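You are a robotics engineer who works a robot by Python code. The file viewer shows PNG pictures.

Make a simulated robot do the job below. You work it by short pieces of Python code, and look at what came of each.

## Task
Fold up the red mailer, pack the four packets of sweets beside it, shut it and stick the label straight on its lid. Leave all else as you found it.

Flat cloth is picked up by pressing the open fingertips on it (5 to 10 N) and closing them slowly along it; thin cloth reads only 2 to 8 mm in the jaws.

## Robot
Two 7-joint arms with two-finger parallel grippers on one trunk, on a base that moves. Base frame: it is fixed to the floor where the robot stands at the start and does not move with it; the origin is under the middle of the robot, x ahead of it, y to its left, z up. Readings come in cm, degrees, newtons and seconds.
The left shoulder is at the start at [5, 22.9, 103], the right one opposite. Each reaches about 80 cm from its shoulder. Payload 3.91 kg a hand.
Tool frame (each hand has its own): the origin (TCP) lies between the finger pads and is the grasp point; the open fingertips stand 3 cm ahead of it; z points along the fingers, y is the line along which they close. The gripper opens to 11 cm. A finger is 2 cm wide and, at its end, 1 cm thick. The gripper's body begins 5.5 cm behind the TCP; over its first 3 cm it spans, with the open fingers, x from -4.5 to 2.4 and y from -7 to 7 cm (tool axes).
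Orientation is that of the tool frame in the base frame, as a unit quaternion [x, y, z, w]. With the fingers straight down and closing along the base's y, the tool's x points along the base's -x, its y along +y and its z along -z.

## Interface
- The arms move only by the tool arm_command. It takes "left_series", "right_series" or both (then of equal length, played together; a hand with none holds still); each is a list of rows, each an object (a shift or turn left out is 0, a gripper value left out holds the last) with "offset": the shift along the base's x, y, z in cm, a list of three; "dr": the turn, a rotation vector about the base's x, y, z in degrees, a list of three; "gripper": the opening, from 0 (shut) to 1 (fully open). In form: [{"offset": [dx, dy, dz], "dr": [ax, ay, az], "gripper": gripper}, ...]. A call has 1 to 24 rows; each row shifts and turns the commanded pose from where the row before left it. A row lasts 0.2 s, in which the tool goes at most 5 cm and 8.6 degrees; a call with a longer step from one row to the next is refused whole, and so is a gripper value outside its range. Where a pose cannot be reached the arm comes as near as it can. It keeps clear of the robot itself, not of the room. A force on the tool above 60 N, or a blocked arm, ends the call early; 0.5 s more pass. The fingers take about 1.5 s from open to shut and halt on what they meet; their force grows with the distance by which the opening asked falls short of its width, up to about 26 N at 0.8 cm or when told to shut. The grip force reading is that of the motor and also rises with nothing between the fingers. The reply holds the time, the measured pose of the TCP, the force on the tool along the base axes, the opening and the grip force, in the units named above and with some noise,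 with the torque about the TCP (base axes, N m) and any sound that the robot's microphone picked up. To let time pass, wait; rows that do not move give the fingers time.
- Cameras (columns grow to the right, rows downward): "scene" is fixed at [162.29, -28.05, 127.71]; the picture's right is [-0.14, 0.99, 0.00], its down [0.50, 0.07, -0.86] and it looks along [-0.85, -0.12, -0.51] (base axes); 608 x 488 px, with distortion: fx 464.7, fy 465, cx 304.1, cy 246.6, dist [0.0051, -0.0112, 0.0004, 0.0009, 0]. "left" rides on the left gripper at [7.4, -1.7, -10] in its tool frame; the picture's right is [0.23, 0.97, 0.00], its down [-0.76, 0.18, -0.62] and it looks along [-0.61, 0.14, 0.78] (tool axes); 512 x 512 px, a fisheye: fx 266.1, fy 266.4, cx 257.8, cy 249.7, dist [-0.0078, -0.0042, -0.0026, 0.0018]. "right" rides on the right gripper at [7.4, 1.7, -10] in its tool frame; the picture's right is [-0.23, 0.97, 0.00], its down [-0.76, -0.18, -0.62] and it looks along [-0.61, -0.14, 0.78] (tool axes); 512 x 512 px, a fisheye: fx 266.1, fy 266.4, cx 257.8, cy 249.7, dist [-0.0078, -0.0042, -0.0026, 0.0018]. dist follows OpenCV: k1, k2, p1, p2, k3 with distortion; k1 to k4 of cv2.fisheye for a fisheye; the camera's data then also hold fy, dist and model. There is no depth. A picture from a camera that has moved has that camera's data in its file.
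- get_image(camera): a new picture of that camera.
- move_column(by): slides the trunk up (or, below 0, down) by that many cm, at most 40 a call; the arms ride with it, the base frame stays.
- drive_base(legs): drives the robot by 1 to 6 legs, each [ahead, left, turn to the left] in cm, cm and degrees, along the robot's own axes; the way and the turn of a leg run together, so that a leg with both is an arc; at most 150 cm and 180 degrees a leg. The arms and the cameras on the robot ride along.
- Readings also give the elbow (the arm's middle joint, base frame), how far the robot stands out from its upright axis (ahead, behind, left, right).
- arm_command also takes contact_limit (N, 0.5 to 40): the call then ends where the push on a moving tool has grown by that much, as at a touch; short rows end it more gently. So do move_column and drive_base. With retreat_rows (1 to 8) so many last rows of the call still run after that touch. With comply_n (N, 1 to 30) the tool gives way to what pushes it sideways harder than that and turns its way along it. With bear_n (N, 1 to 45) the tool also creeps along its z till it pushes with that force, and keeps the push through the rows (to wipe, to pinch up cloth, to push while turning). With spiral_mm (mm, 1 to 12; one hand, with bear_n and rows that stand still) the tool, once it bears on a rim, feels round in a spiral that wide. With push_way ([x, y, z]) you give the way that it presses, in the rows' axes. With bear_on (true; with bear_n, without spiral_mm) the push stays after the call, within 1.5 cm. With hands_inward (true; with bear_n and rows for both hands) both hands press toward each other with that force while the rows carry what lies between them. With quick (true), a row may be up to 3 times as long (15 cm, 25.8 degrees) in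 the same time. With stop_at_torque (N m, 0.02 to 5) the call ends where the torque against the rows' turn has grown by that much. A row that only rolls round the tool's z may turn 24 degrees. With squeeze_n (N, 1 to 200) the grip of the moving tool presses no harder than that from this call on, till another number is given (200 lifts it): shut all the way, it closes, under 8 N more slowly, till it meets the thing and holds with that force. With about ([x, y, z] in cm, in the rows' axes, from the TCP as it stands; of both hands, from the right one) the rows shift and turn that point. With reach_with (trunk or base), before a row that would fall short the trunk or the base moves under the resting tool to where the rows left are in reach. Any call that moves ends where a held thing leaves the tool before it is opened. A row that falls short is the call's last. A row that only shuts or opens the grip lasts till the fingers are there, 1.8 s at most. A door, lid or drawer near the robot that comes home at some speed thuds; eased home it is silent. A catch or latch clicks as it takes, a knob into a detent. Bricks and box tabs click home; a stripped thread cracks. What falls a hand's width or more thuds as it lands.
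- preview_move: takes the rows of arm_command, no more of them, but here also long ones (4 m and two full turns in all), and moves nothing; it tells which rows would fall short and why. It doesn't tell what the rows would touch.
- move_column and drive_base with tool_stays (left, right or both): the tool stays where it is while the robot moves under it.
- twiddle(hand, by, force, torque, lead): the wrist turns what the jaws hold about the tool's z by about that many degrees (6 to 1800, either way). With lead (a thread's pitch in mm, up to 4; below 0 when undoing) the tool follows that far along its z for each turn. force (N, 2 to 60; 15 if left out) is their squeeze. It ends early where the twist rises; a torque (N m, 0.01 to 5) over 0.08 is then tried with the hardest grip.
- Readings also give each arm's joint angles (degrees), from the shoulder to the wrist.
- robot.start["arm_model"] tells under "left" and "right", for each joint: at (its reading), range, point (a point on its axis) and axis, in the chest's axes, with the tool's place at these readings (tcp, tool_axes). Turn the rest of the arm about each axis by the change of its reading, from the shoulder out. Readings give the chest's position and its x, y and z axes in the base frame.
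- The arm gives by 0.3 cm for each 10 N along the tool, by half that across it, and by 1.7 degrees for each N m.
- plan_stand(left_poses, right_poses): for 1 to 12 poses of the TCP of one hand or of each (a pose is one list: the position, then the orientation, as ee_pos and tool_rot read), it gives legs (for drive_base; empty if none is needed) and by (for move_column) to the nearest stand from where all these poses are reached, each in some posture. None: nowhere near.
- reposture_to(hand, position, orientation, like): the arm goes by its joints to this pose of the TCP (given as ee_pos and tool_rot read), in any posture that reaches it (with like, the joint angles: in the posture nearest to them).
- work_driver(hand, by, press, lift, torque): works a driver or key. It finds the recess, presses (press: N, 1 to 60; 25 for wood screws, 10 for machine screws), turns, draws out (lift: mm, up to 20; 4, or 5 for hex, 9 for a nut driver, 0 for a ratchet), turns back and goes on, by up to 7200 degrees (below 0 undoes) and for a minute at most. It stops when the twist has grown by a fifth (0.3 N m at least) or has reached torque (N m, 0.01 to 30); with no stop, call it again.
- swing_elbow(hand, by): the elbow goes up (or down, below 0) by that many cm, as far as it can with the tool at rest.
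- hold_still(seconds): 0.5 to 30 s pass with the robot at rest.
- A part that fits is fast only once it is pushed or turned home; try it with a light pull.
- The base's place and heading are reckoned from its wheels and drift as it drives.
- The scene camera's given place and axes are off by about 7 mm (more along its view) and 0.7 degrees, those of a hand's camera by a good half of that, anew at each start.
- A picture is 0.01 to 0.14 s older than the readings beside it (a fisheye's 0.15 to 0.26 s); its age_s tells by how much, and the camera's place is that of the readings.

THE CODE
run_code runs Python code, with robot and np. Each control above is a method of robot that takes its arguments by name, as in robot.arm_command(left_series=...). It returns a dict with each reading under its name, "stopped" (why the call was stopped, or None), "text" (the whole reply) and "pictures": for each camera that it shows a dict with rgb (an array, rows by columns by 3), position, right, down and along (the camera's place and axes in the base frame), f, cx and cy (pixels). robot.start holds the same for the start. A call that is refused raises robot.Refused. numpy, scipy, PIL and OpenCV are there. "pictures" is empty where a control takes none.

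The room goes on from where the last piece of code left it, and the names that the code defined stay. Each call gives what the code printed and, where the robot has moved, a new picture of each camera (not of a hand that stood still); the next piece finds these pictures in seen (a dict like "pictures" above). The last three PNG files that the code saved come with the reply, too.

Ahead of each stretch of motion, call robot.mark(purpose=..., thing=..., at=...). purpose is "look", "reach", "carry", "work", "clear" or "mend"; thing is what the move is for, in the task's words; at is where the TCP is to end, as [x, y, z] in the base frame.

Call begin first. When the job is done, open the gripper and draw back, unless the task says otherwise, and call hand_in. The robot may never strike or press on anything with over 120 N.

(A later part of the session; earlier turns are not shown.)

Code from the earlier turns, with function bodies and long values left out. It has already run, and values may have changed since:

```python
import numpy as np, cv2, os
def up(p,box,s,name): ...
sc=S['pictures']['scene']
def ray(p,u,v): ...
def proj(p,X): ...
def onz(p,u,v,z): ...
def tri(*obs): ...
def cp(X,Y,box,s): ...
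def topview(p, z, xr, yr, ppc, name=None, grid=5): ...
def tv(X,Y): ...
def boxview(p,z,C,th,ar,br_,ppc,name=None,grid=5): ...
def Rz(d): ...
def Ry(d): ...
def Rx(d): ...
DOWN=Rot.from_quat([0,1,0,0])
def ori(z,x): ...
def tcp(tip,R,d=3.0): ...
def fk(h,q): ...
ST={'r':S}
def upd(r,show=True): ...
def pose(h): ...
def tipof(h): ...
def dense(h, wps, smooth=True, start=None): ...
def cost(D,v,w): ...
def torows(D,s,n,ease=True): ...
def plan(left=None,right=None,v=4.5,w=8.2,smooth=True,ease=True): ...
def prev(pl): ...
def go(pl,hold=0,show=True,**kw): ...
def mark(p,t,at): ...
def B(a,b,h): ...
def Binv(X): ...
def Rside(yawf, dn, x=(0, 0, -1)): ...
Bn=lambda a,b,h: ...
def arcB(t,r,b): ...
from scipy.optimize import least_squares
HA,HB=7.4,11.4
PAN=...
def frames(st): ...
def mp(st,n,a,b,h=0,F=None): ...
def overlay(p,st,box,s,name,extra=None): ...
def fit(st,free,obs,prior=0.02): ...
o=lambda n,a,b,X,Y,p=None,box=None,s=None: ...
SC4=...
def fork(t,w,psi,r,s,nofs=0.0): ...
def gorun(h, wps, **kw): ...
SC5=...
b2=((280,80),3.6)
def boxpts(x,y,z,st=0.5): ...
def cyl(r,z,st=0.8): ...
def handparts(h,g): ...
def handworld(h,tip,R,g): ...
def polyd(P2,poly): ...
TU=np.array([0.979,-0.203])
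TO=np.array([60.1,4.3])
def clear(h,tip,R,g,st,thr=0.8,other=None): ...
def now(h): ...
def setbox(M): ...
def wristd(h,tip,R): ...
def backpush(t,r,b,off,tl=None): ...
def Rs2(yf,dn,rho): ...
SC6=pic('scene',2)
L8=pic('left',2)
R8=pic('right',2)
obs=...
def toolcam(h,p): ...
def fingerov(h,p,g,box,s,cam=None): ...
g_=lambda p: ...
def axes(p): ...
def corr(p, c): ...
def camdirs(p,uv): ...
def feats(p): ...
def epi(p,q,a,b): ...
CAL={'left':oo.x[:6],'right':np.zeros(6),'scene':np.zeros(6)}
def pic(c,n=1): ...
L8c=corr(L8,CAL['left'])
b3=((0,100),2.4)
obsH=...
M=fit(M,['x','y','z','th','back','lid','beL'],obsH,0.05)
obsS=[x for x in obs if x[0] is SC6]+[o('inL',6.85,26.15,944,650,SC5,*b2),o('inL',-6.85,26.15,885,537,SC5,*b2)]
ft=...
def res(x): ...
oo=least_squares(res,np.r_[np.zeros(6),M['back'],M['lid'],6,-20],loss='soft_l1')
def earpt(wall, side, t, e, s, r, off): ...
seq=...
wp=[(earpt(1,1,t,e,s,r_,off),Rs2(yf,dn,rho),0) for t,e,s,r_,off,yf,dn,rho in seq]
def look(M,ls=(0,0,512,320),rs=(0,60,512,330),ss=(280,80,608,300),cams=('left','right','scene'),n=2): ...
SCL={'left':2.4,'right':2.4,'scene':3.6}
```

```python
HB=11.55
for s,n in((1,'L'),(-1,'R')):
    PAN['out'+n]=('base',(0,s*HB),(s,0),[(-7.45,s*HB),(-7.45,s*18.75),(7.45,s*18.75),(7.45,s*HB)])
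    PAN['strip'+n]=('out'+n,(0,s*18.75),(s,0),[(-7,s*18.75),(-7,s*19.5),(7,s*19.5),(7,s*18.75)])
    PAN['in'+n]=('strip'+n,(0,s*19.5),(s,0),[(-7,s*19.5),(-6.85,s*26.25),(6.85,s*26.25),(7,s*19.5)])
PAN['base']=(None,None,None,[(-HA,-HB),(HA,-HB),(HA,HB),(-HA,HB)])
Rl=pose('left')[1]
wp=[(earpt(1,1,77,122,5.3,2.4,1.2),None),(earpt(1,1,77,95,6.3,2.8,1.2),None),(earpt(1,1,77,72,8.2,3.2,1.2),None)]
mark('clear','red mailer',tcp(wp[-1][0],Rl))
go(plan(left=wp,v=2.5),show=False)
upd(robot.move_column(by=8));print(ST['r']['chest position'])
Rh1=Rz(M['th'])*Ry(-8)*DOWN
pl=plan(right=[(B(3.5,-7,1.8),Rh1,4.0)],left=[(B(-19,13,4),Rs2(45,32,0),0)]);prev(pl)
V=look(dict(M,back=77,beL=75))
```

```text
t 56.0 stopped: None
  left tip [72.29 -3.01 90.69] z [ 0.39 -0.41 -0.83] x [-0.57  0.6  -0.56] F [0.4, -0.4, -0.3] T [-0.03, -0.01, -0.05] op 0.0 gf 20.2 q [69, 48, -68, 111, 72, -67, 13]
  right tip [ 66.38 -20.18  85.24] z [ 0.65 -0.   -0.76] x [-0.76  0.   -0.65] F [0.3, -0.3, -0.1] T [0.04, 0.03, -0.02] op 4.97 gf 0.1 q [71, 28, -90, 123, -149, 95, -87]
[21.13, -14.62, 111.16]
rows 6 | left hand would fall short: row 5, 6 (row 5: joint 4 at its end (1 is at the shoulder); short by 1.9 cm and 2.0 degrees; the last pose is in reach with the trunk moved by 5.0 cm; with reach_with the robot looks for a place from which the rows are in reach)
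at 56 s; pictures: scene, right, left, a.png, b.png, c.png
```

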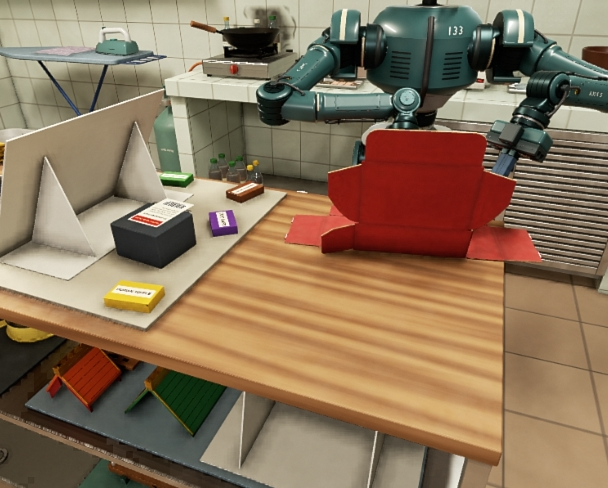

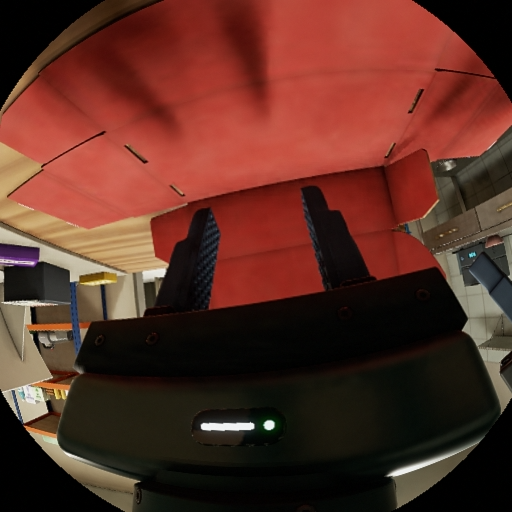

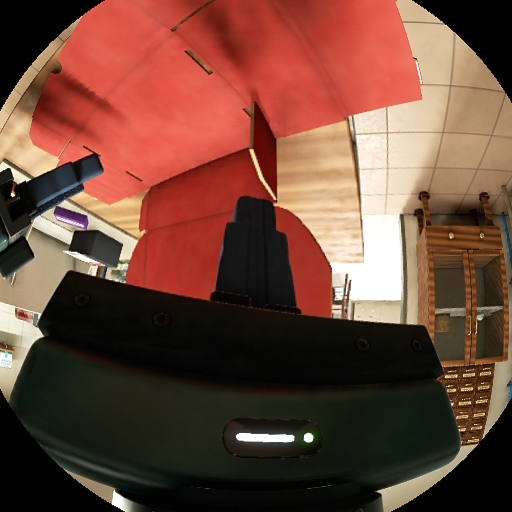

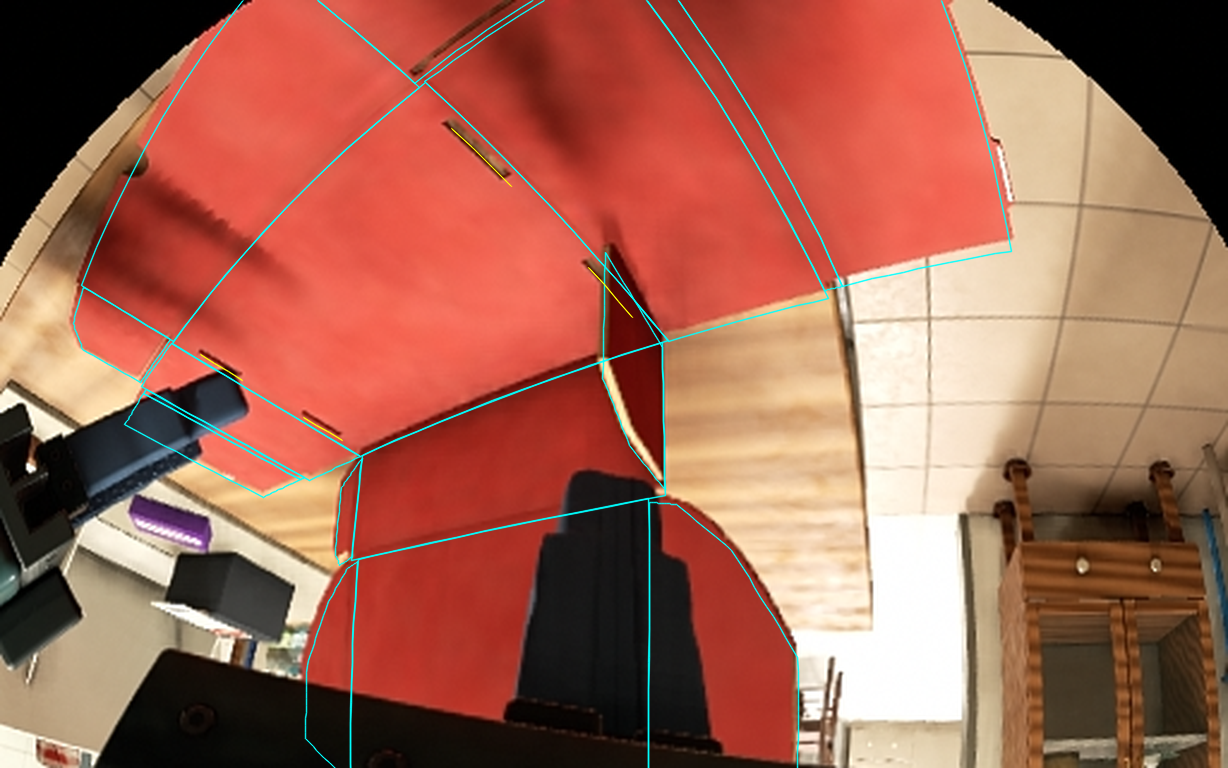

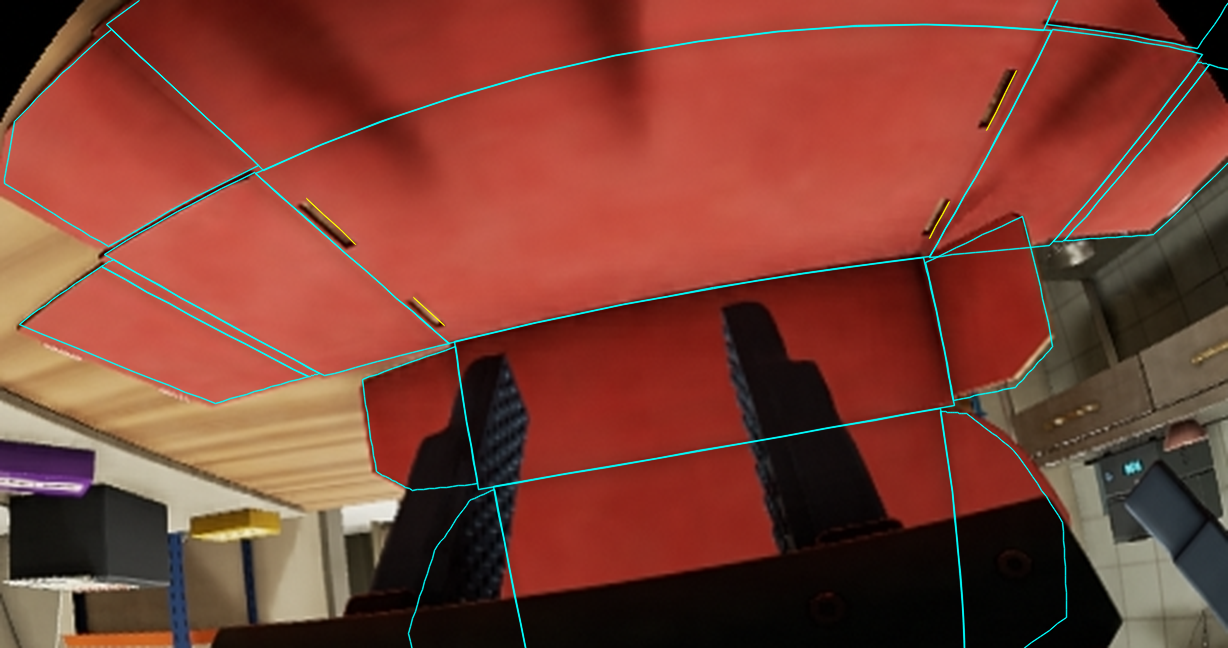

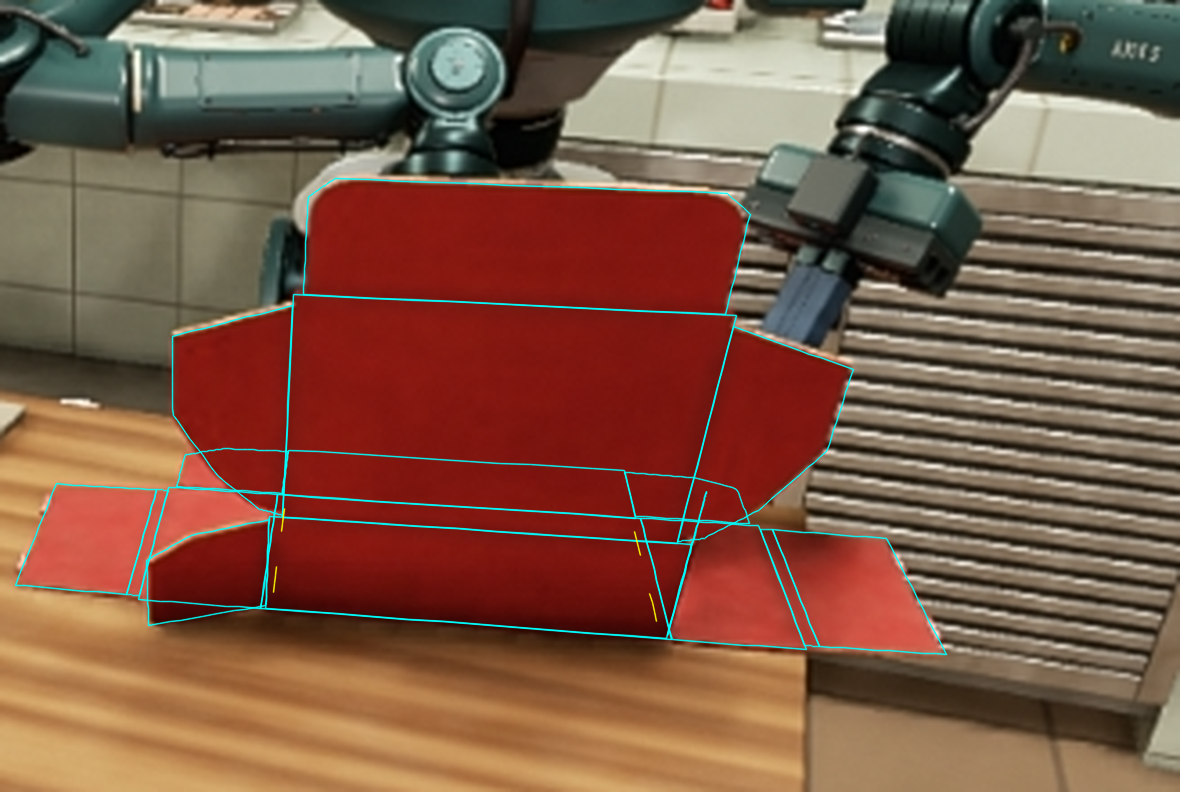

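```python
M.update(back=77,beL=75,lid=0.5)
M2=dict(M,x=M['x']-3.5,y=M['y']+0.7);setbox(M2)
def frontpush(t,r,b,off):
    t=np.radians(t);return B(*(np.array([-HA,b,0])+r*np.array([-np.cos(t),0,np.sin(t)])+off*np.array([-np.sin(t),0,-np.cos(t)])))
fseq=[(0,9.5,11.5,0.3,40,32),(0,8.0,10.0,1.8,40,30),(0,5.6,8.4,1.9,40,30),(15,5.4,8.4,1.6,40,30),(35,5.3,8.4,1.3,38,32),(60,5.3,8.4,1.1,36,35),(90,5.3,8.4,1.1,38,42),(120,5.3,8.4,1.15,42,50),(147,5.3,8.4,1.25,45,56)]
fwp=[(frontpush(t,r_,b,off),Rs2(yf,dn,0),0) for t,r_,b,off,yf,dn in fseq]
hold=('right',B(3,-7,0.2),Rh1,4.0)
for q,w_ in zip(fseq,fwp): print(q[0],Binv(w_[0]),wristd('left',*w_[:2]),clear('left',*w_,dict(M2,front=q[0]),other=hold))
prev(plan(left=[(B(-14,15,5),Rs2(38,38,0),0)]+fwp))
setbox(M)
print(clear('right',B(3.5,-7,0.2),Rh1,4.0,M))
```

```text
0 [-16.9  11.5  -0.3] 25.3 []
0 [-15.4  10.   -1.8] 27.8 ['f+/front 0.5']
0 [-13.    8.4  -1.9] 29.2 ['f+/front 0.0', 'f+/feL 0.0', 'f-/front 0.0']
15 [-13.03   8.4   -0.15] 27.8 ['f+/front 0.0', 'f+/feL 0.0', 'f-/front 0.0']
35 [-12.49   8.4    1.98] 26.5 ['f+/front 0.0', 'f+/feL 0.0', 'f-/front 0.0']
60 [-11.     8.4    4.04] 26.2 ['f+/front 0.0', 'f+/feL 0.4', 'f-/front 0.1']
90 [-8.5  8.4  5.3] 27.0 ['f+/front 0.0', 'f-/front 0.4']
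120 [-5.75  8.4   5.16] 29.6 ['f+/front 0.1', 'f-/front 0.7']
147 [-3.64  8.4   3.93] 32.5 ['f+/front 0.4']
rows 13 | every row is in reach
['f+/base 0.1', 'f+/table 0.3', 'f-/base 0.1', 'f-/table 0.3']
at 56 s; pictures: scene
```

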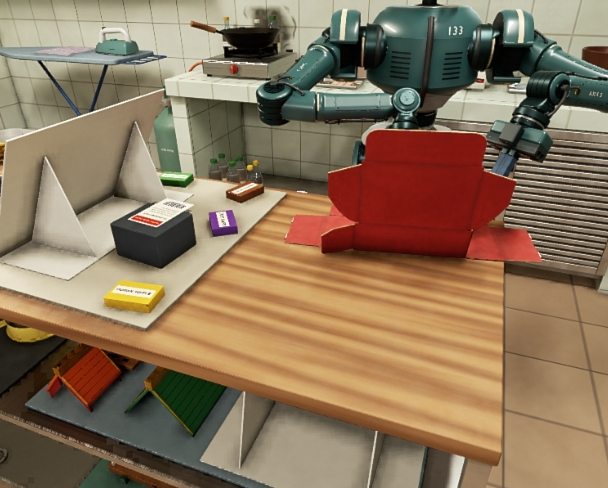

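```python
mark('reach','red mailer',tcp(B(3.8,-7,0.2),Rh1))
go(plan(right=[(B(3.8,-7,1.2),Rh1,4.0)],left=[([54.5,-3.5,83.5],Rs2(38,36,0),0)],v=4),show=False)
go(plan(right=[(B(3.8,-7,-0.6),Rh1)],v=0.3,ease=False),contact_limit=3)
t0=tipof('right');tg=t0+[-3.9,0.8,0]
mark('work','red mailer',tcp(tg,Rh1))
pl=plan(right=[(tg,Rh1)],v=0.9);pl['right_series']=[{},{}]+pl['right_series']
go(pl,hold=1,bear_n=9,push_way=[0,0,-1],bear_on=True)
V=look(M2,rs=(0,0,512,320))
```

```text
t 60.1 stopped: stopped in row 7 (right hand): the force on the tool changed by as much as was asked; the commanded pose now lies on the row's line, as far along as the tool got
  left tip [54.17 -3.41 83.6 ] z [ 0.48 -0.65 -0.59] x [-0.35  0.47 -0.81] F [-1.0, 1.0, -0.4] T [0.01, -0.01, 0.02] op 0.0 gf 20.1 q [31, 75, -69, 143, 26, -29, 33]
  right tip [ 74.55 -24.93  78.46] z [ 0.14 -0.   -0.99] x [-0.99  0.02 -0.14] F [-0.3, 0.5, 0.9] T [-0.03, 0.02, 0.03] op 4.1 gf 0.0 q [72, 25, -83, 83, -113, 83, -121]
  > right joints allow a turn about the tool's z of: [320.0, -50.0]
  > stopped in row 7 (right hand): the force on the tool changed by as much as was asked; the commanded pose now lies on the row's line, as far along as the tool got
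t 62.0 stopped: None
  left tip [54.15 -3.41 83.61] z [ 0.48 -0.65 -0.59] x [-0.35  0.47 -0.81] F [-0.1, 0.1, -0.1] T [-0.01, 0.0, -0.04] op 0.0 gf 20.4 q [31, 75, -69, 143, 26, -29, 33]
  right tip [ 70.91 -24.1   78.42] z [ 0.15 -0.   -0.99] x [-0.99  0.02 -0.15] F [3.8, -0.5, 11.0] T [-0.08, -0.1, -0.03] op 4.1 gf 0.2 q [71, 28, -84, 93, -115, 84, -114]
  > right_still pressing with: 9
  > right joints allow a turn about the tool's z of: [320.0, -60.0]
at 62 s; pictures: scene, right, left, a.png, b.png, c.png
```

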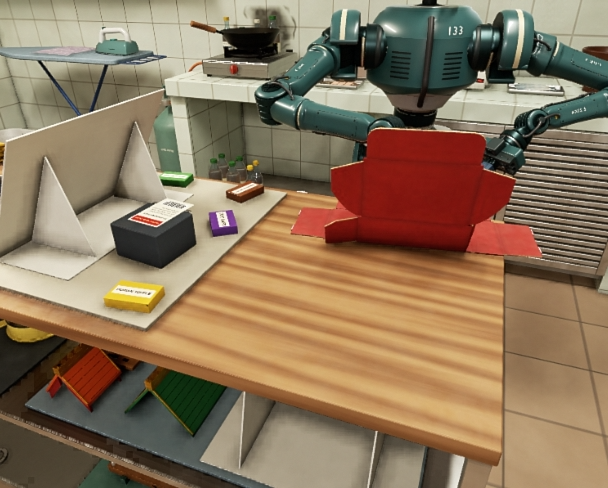

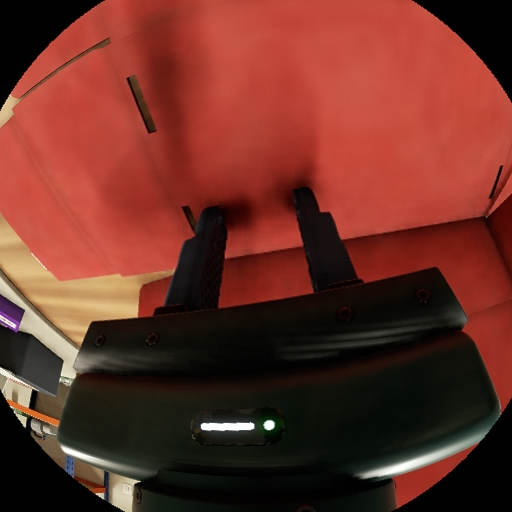

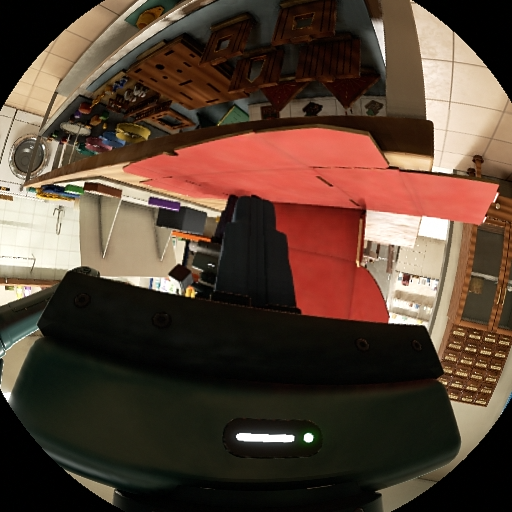

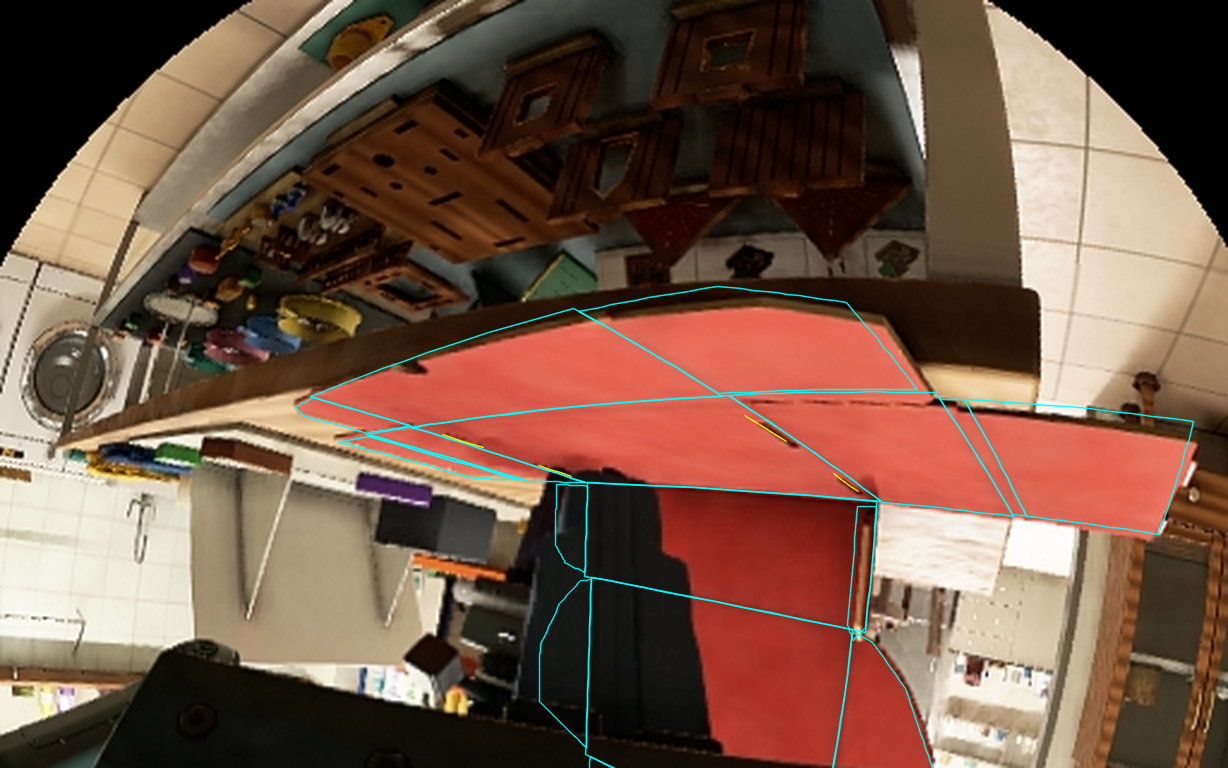

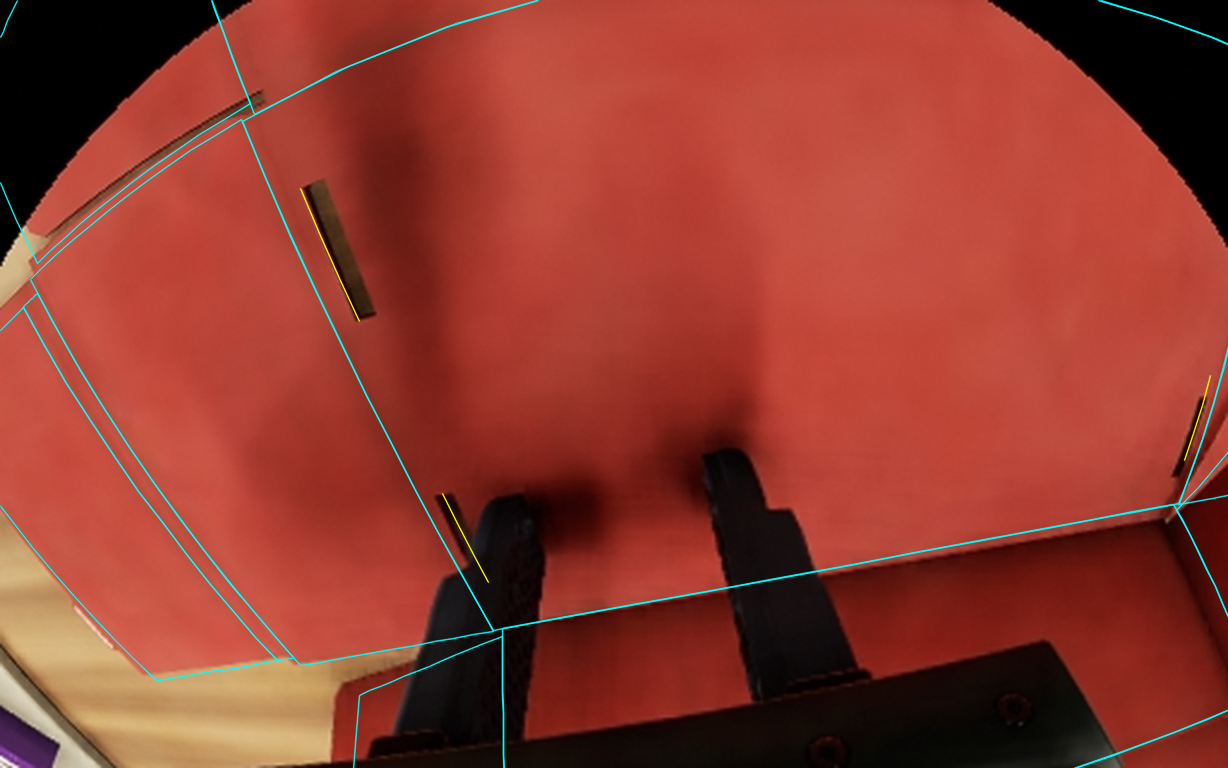

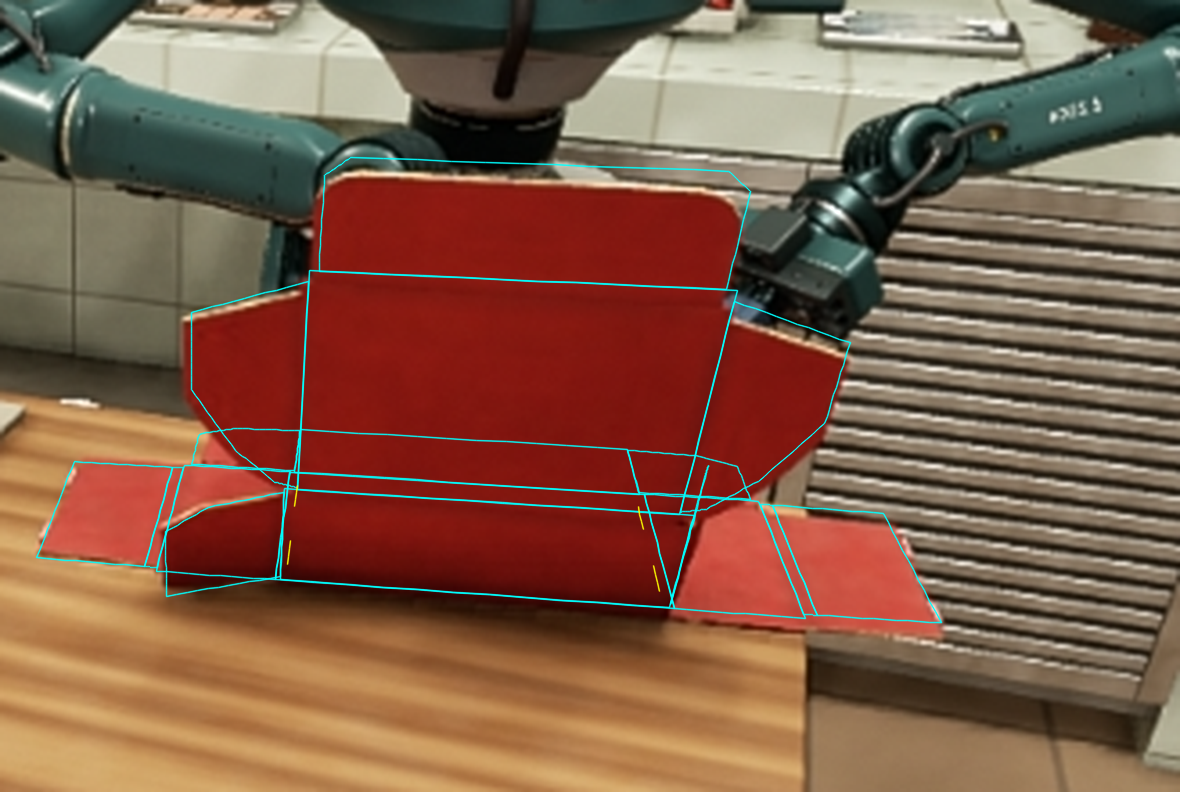

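```python
def ob(c,n,a,b,X,Y): return (V[c],n,a,b,*cp(X,Y,*V[c+'_v']))
obs=[ob('right','base',-5.55,-10.95,314,183),ob('right','base',-2.35,-10.95,366,317),ob('right','base',2.35,-10.95,445,494),ob('right','base',2.35,10.95,1203,397),ob('right','base',5.55,10.95,1178,476),ob('right','base',-7.55,-11.2,262,97),
 ob('left','feL',-13.95,15.7,760,307),ob('left','feL',-12.6,18.25,876,323),ob('left','base',-7.55,11.2,752,402),ob('left','inL',-6.85,26.25,1197,441),ob('left','inL',6.85,26.25,1163,534),ob('left','front',-14.35,11.25,610,318),
 ob('scene','inL',6.85,26.25,943,637),ob('scene','inR',6.85,-26.25,37,552),ob('scene','inL',-6.85,26.25,890,525),ob('scene','wingL',26,16.55,851,356),ob('scene','wingR',26,-16.55,182,317),ob('scene','flap',35.2,-8,352,170),ob('scene','flap',35.2,8,700,184),ob('scene','beR',12.7,-18.25,161,527)]
M=fit(M2,['x','y','th','back','lid','beR'],obs,0.05);setbox(M)
c=V['left'];print([Binv(onz(c,*cp(X,Y,(0,0),2.4),77.95)) for X,Y in[(1040,371),(925,367),(1036,410)]])
for b in(6,8.4,11,15):
    a=np.linspace(-20,0,2001);u=(np.array([B(x,b,0)[:2] for x in a])-TO)@TU;print(b,'edge at a',a[np.argmin(np.abs(u))])
fwp=[(frontpush(t,r_,b,off),Rs2(yf,dn,0),0) for t,r_,b,off,yf,dn in fseq]
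for q,w_ in zip(fseq,fwp): print(q[0],Binv(w_[0]),wristd('left',*w_[:2]),clear('left',*w_,dict(M,front=q[0]),thr=1.2,other=now('right')))
print(Binv(tipof('right')),Binv(tipof('left')))
prev(plan(left=fwp,v=1.8))
```

```text
{'x': 67.94, 'y': -17.16, 'th': -3.4, 'back': 76.89, 'lid': -2.29, 'beR': -18.74} res [[-1.0, -0.8], [0.1, 1.1], [-1.1, -0.3], [0.3, 0.1], [-1.3, 1.8], [2.9, 0.7], [0.2, -2.0], [3.5, -0.1], [-5.4, -0.0], [0.3, -0.5], [-4.2, 2.2], [-0.6, -0.6], [0.3, -0.8], [-0.4, 0.3], [0.8, -0.7], [-0.5, 0.0], [0.6, -0.1], [1.5, -0.2], [1.7, 0.4], [-0.3, 0.1]]
[array([-9.69, 21.56, -0.25]), array([-9.63, 18.38, -0.25]), array([-6.99, 21.18, -0.25])]
6 edge at a -11.28
8.4 edge at a -10.93
11 edge at a -10.549999999999999
15 edge at a -9.97
0 [-16.9  11.5  -0.3] 26.0 []
0 [-15.4  10.   -1.8] 28.4 ['f+/front 0.5', 'f+/feL 0.8', 'f-/front 1.0']
0 [-13.    8.4  -1.9] 29.8 ['f+/front 0.0', 'f+/feL 0.0', 'f+/table 1.0', 'f-/front 0.0', 'f-/feL 1.0']
15 [-13.03   8.4   -0.15] 28.4 ['f+/front 0.0', 'f+/feL 0.0', 'f-/front 0.0', 'f-/feL 1.1']
35 [-12.49   8.4    1.98] 27.2 ['f+/front 0.0', 'f+/feL 0.0', 'f-/front 0.0']
60 [-11.     8.4    4.04] 27.0 ['f+/front 0.0', 'f+/feL 0.4', 'f-/front 0.1']
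90 [-8.5  8.4  5.3] 27.9 ['f+/front 0.0', 'f-/front 0.4']
120 [-5.75  8.4   5.16] 30.3 ['f+/front 0.1', 'f-/front 0.7']
147 [-3.64  8.4   3.93] 33.2 ['f+/front 0.4', 'f-/front 0.8']
[ 3.38 -6.76  0.22] [-14.58  12.9    5.41]
rows 17 | every row is in reach
at 62 s; pictures: scene
```

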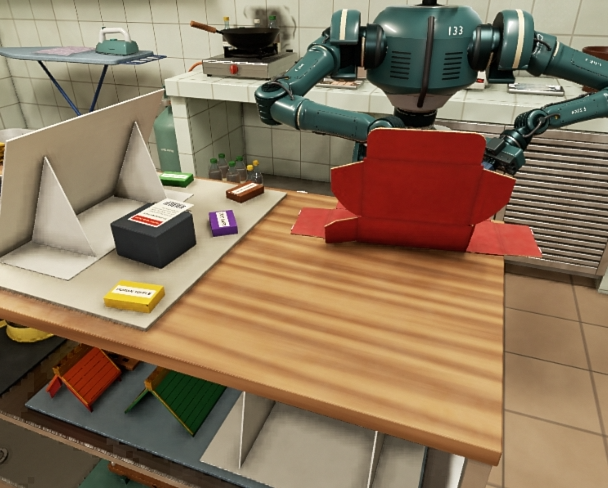

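```python
fseq=[(0,9.6,11.0,-0.8,40,32),(0,8.2,9.5,1.8,40,30),(0,5.8,7.9,1.9,40,30),(15,5.5,7.8,1.6,40,30),(35,5.3,7.8,1.3,38,32),(60,5.3,7.9,1.15,36,35),(90,5.3,8.0,1.15,38,42),(120,5.3,8.2,1.1,42,50),(147,5.3,8.2,1.0,45,56)]
fwp=[(frontpush(t,r_,b,off),Rs2(yf,dn,0),0) for t,r_,b,off,yf,dn in fseq]
mark('work','red mailer',tcp(*fwp[-1][:2]))
upd(robot.arm_command(right_series=[{},{},{}],bear_n=26,push_way=[0,0,-1],bear_on=True),False)
go(plan(left=fwp,v=1.8,w=7),hold=2)
V=look(dict(M,front=147),rs=(0,0,512,320),cams=('left','right'))
```

```text
t 66.7 stopped: None
  left tip [64.68 -8.78 82.03] z [ 0.36 -0.42 -0.83] x [-0.55  0.63 -0.56] F [-6.6, -0.1, 1.5] T [0.0, 0.08, -0.02] op 0.0 gf 20.1 q [60, 45, -79, 121, 52, -62, 28]
  right tip [ 71.28 -24.19  78.45] z [ 0.16 -0.   -0.99] x [-0.99  0.03 -0.16] F [4.7, -1.3, 26.1] T [-0.1, 0.04, -0.19] op 4.11 gf 0.1 q [70, 28, -84, 92, -115, 84, -113]
  > left_mean force: [-5.33, -0.02, 1.91]
  > right_mean force: [4.31, -2.58, 25.12]
  > right_still pressing with: 26
  > left joints allow a turn about the tool's z of: [260.0, -190.0]
at 67 s; pictures: scene, left, a.png, b.png
```

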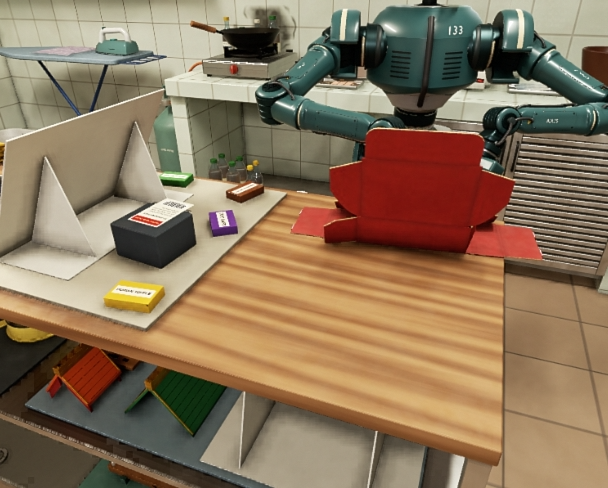

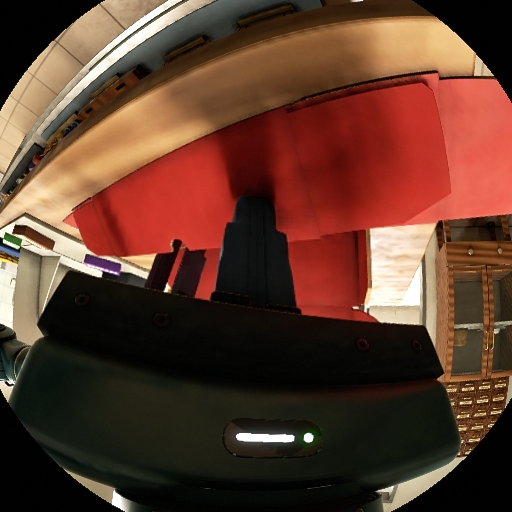

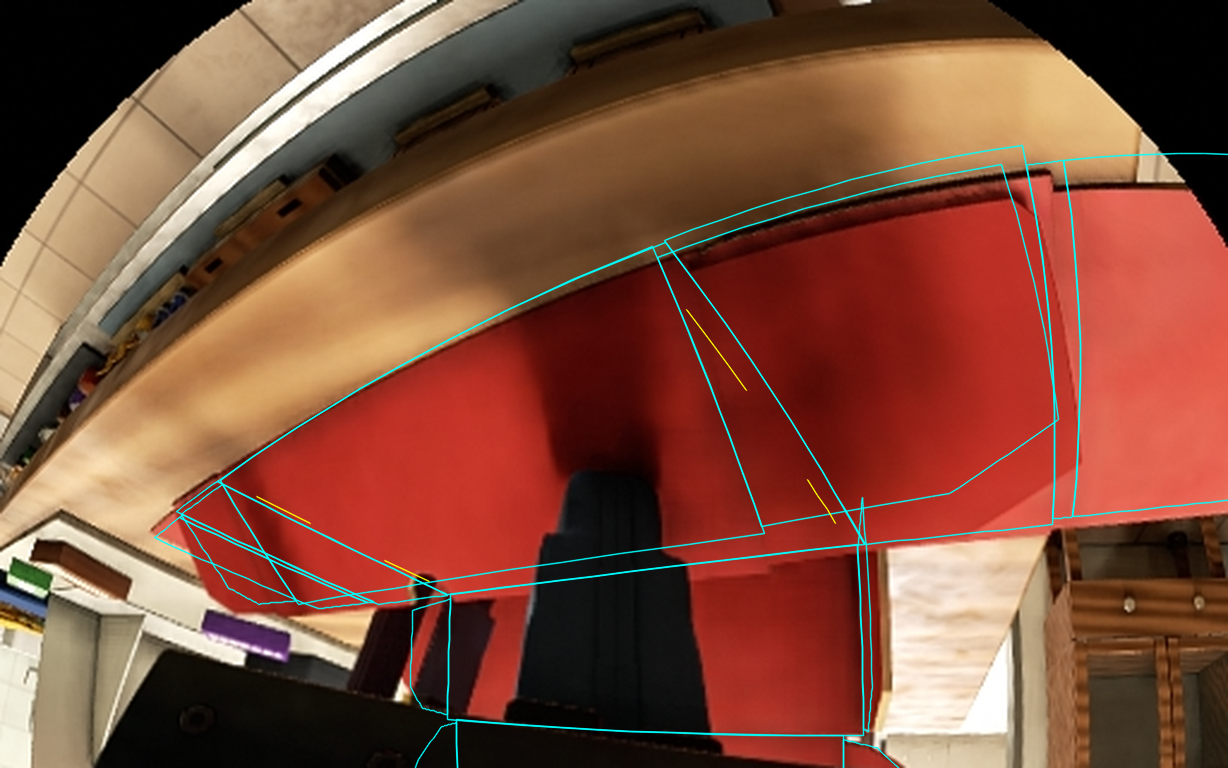

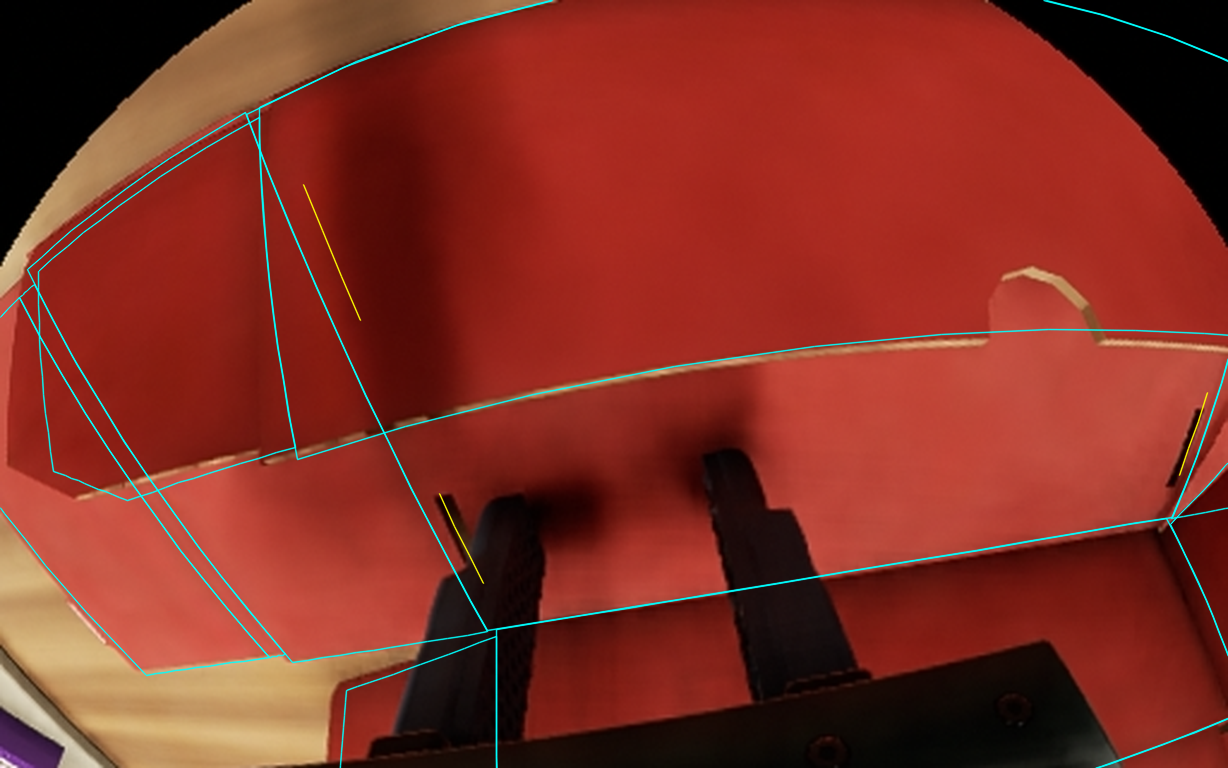

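```python
obs=[ob('right','base',2.35,-10.95,445,494),ob('right','base',2.35,10.95,1200,409),ob('right','base',5.55,10.95,1171,486),ob('right','front',-14.35,-11.25,265,464),ob('right','front',-14.35,-1.1,988,341),ob('right','front',-14.35,1.1,1101,342),ob('right','feR',-12.6,-18.25,8,464),ob('right','feR',-13.95,-15.7,78,498),
 ob('left','inL',-7,19.0,1053,185),ob('left','outL',-7.45,18.9,1049,173),ob('left','feL',-12.6,18.25,1080,463),ob('left','front',-14.35,11.25,772,573),ob('left','inR',-6.85,-26.25,151,529)]
M=fit(dict(M,front=140,feL=-5,feR=-5),['x','y','th','front','feL','feR'],obs,0.05);setbox(M)
t=Binv(tipof('left'));print(t,np.hypot(t[0]+HA,t[2]),np.degrees(np.arctan2(t[2],-(t[0]+HA))))
```

```text
{'x': 68.31, 'y': -17.02, 'th': -4.56, 'front': 136.38, 'feL': -5.25, 'feR': -4.35} res [[0.1, 1.3], [1.6, -0.3], [1.0, 1.5], [0.2, -1.4], [-2.3, -2.1], [-0.1, -2.6], [-0.0, 1.3], [-0.1, 1.6], [2.2, 3.6], [0.8, 0.9], [0.1, -0.1], [-2.2, -1.7], [1.0, 2.8]]
[-4.28  7.92  3.83] 4.9387486809238625 129.19623415077513
at 67 s; pictures: none, as the robot has not moved
```

```python
t0=Binv(tipof('left'))
go(plan(left=[(B(t0[0]+0.5,t0[1],t0[2]-1.2),None)],v=0.4,ease=False),contact_limit=9)
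V=look(dict(M,front=148,feL=-25,feR=-25),rs=(0,0,512,320),cams=('left','right'))
```

```text
t 68.5 stopped: stopped in row 4 (left hand): the force on the tool changed by as much as was asked; the commanded pose now lies on the row's line, as far along as the tool got
  left tip [64.98 -8.91 81.69] z [ 0.37 -0.42 -0.83] x [-0.55  0.62 -0.56] F [-4.4, 1.0, 3.4] T [0.08, 0.05, 0.0] op 0.0 gf 20.5 q [60, 44, -79, 120, 52, -61, 28]
  right tip [ 71.28 -24.19  78.45] z [ 0.16 -0.   -0.99] x [-0.99  0.03 -0.16] F [4.5, -1.0, 25.2] T [-0.12, 0.04, -0.18] op 4.11 gf 0.0 q [70, 28, -84, 92, -115, 84, -113]
  > right_still pressing with: 26
  > left joints allow a turn about the tool's z of: [260.0, -190.0]
  > stopped in row 4 (left hand): the force on the tool changed by as much as was asked; the commanded pose now lies on the row's line, as far along as the tool got
at 68 s; pictures: scene, a.png, b.png
```

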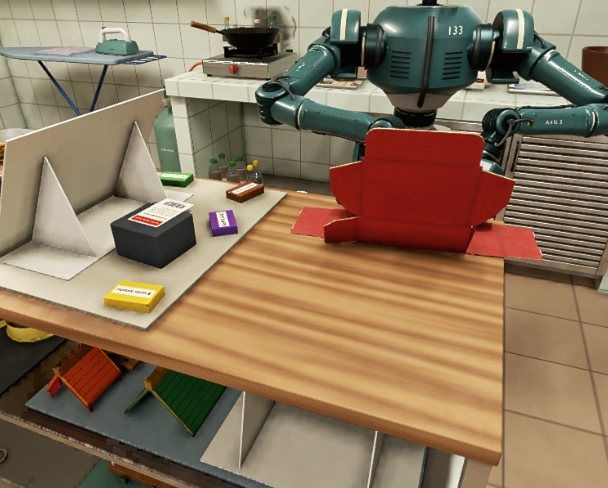

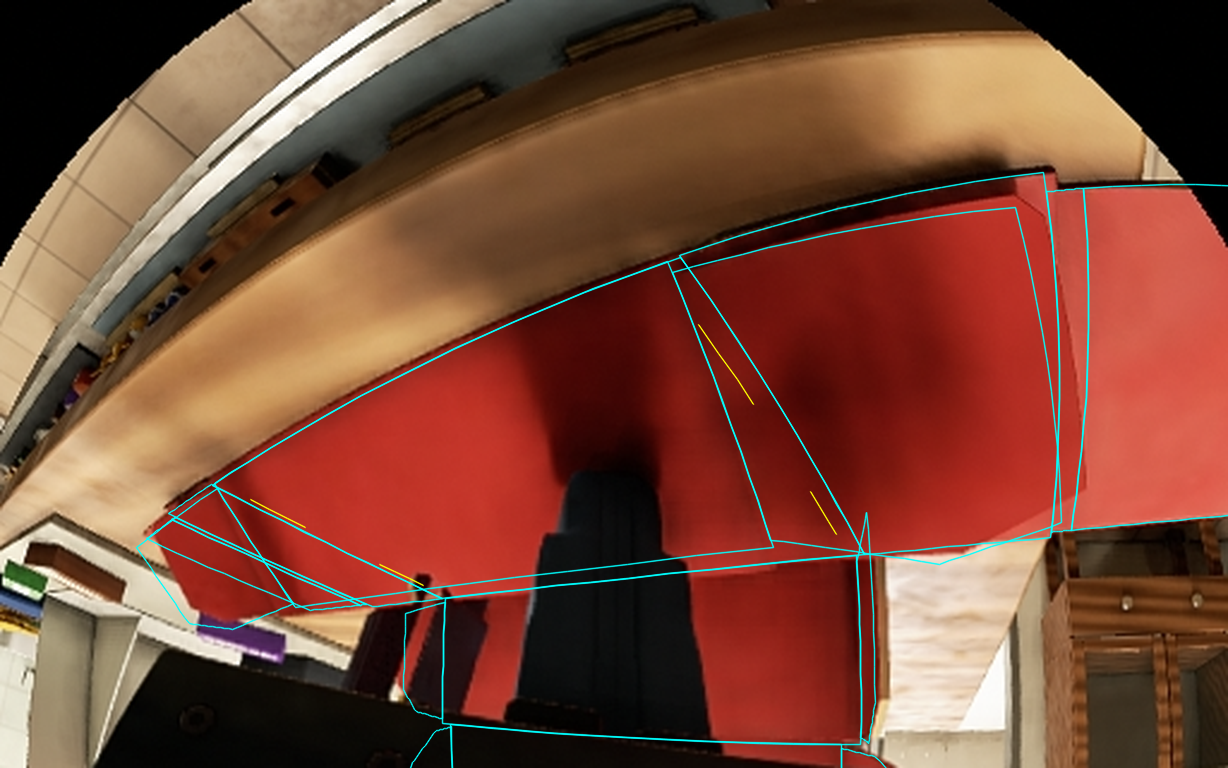

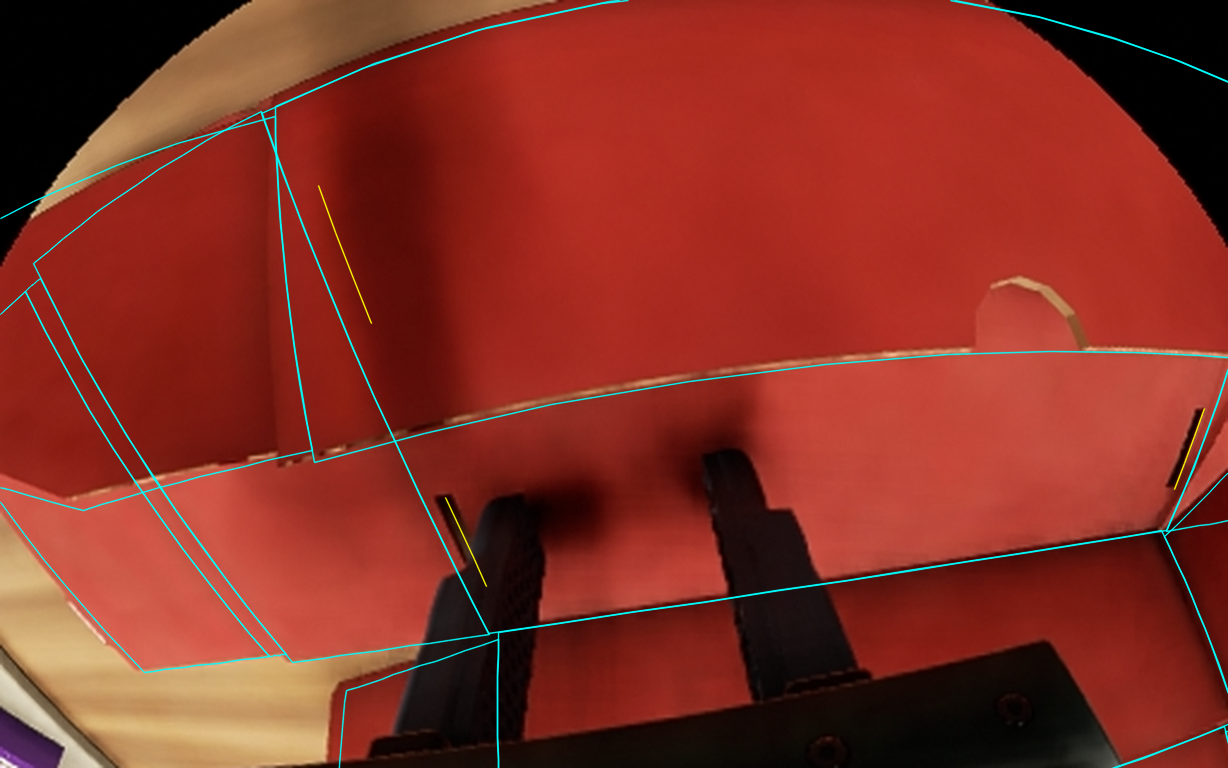

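```python
t0=Binv(tipof('left'))
go(plan(left=[(B(t0[0]+0.3,t0[1],t0[2]-0.75),None)],v=0.4,ease=False),hold=1)
bseq=[(120,5.2,8.3,1.2,42,52),(92,5.2,8.8,1.2,38,48),(70,5.0,10,1.5,34,48),(58,4.8,11.5,2.0,32,50)]
bwp=[(frontpush(t,r_,b,off),Rs2(yf,dn,0),0) for t,r_,b,off,yf,dn in bseq]
print([wristd('left',*w_[:2]) for w_ in bwp])
mark('clear','red mailer',tcp(*bwp[-1][:2]))
go(plan(left=bwp,v=2.2,w=7))
V=look(dict(M,front=72,feL=-12,feR=-12),rs=(0,0,512,320),cams=('left','right'))
```

```text
t 69.4 stopped: None
  left tip [65.34 -8.89 81.47] z [ 0.37 -0.42 -0.82] x [-0.54  0.62 -0.57] F [-5.8, 3.3, 11.4] T [0.01, -0.03, 0.05] op 0.0 gf 20.0 q [60, 44, -79, 120, 51, -60, 28]
  right tip [ 71.28 -24.19  78.45] z [ 0.16 -0.   -0.99] x [-0.99  0.03 -0.16] F [4.0, -1.9, 25.5] T [-0.11, -0.05, -0.18] op 4.11 gf 0.5 q [70, 28, -84, 92, -116, 84, -113]
  > right_still pressing with: 26
  > left joints allow a turn about the tool's z of: [260.0, -190.0]
[31.4, 29.1, 28.3, 28.3]
t 71.9 stopped: None
  left tip [57.82 -4.52 80.5 ] z [ 0.3  -0.57 -0.77] x [-0.36  0.68 -0.64] F [-0.1, -0.6, 0.7] T [0.03, 0.01, 0.0] op 0.0 gf 20.5 q [54, 63, -81, 131, 56, -44, 9]
  right tip [ 71.28 -24.19  78.45] z [ 0.16 -0.   -0.99] x [-0.99  0.03 -0.16] F [3.9, -2.8, 26.4] T [-0.13, 0.03, -0.18] op 4.11 gf 0.5 q [71, 28, -84, 92, -115, 84, -113]
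  > right_still pressing with: 26
  > left joints allow a turn about the tool's z of: [230.0, -220.0]
at 72 s; pictures: scene, left, a.png, b.png
```

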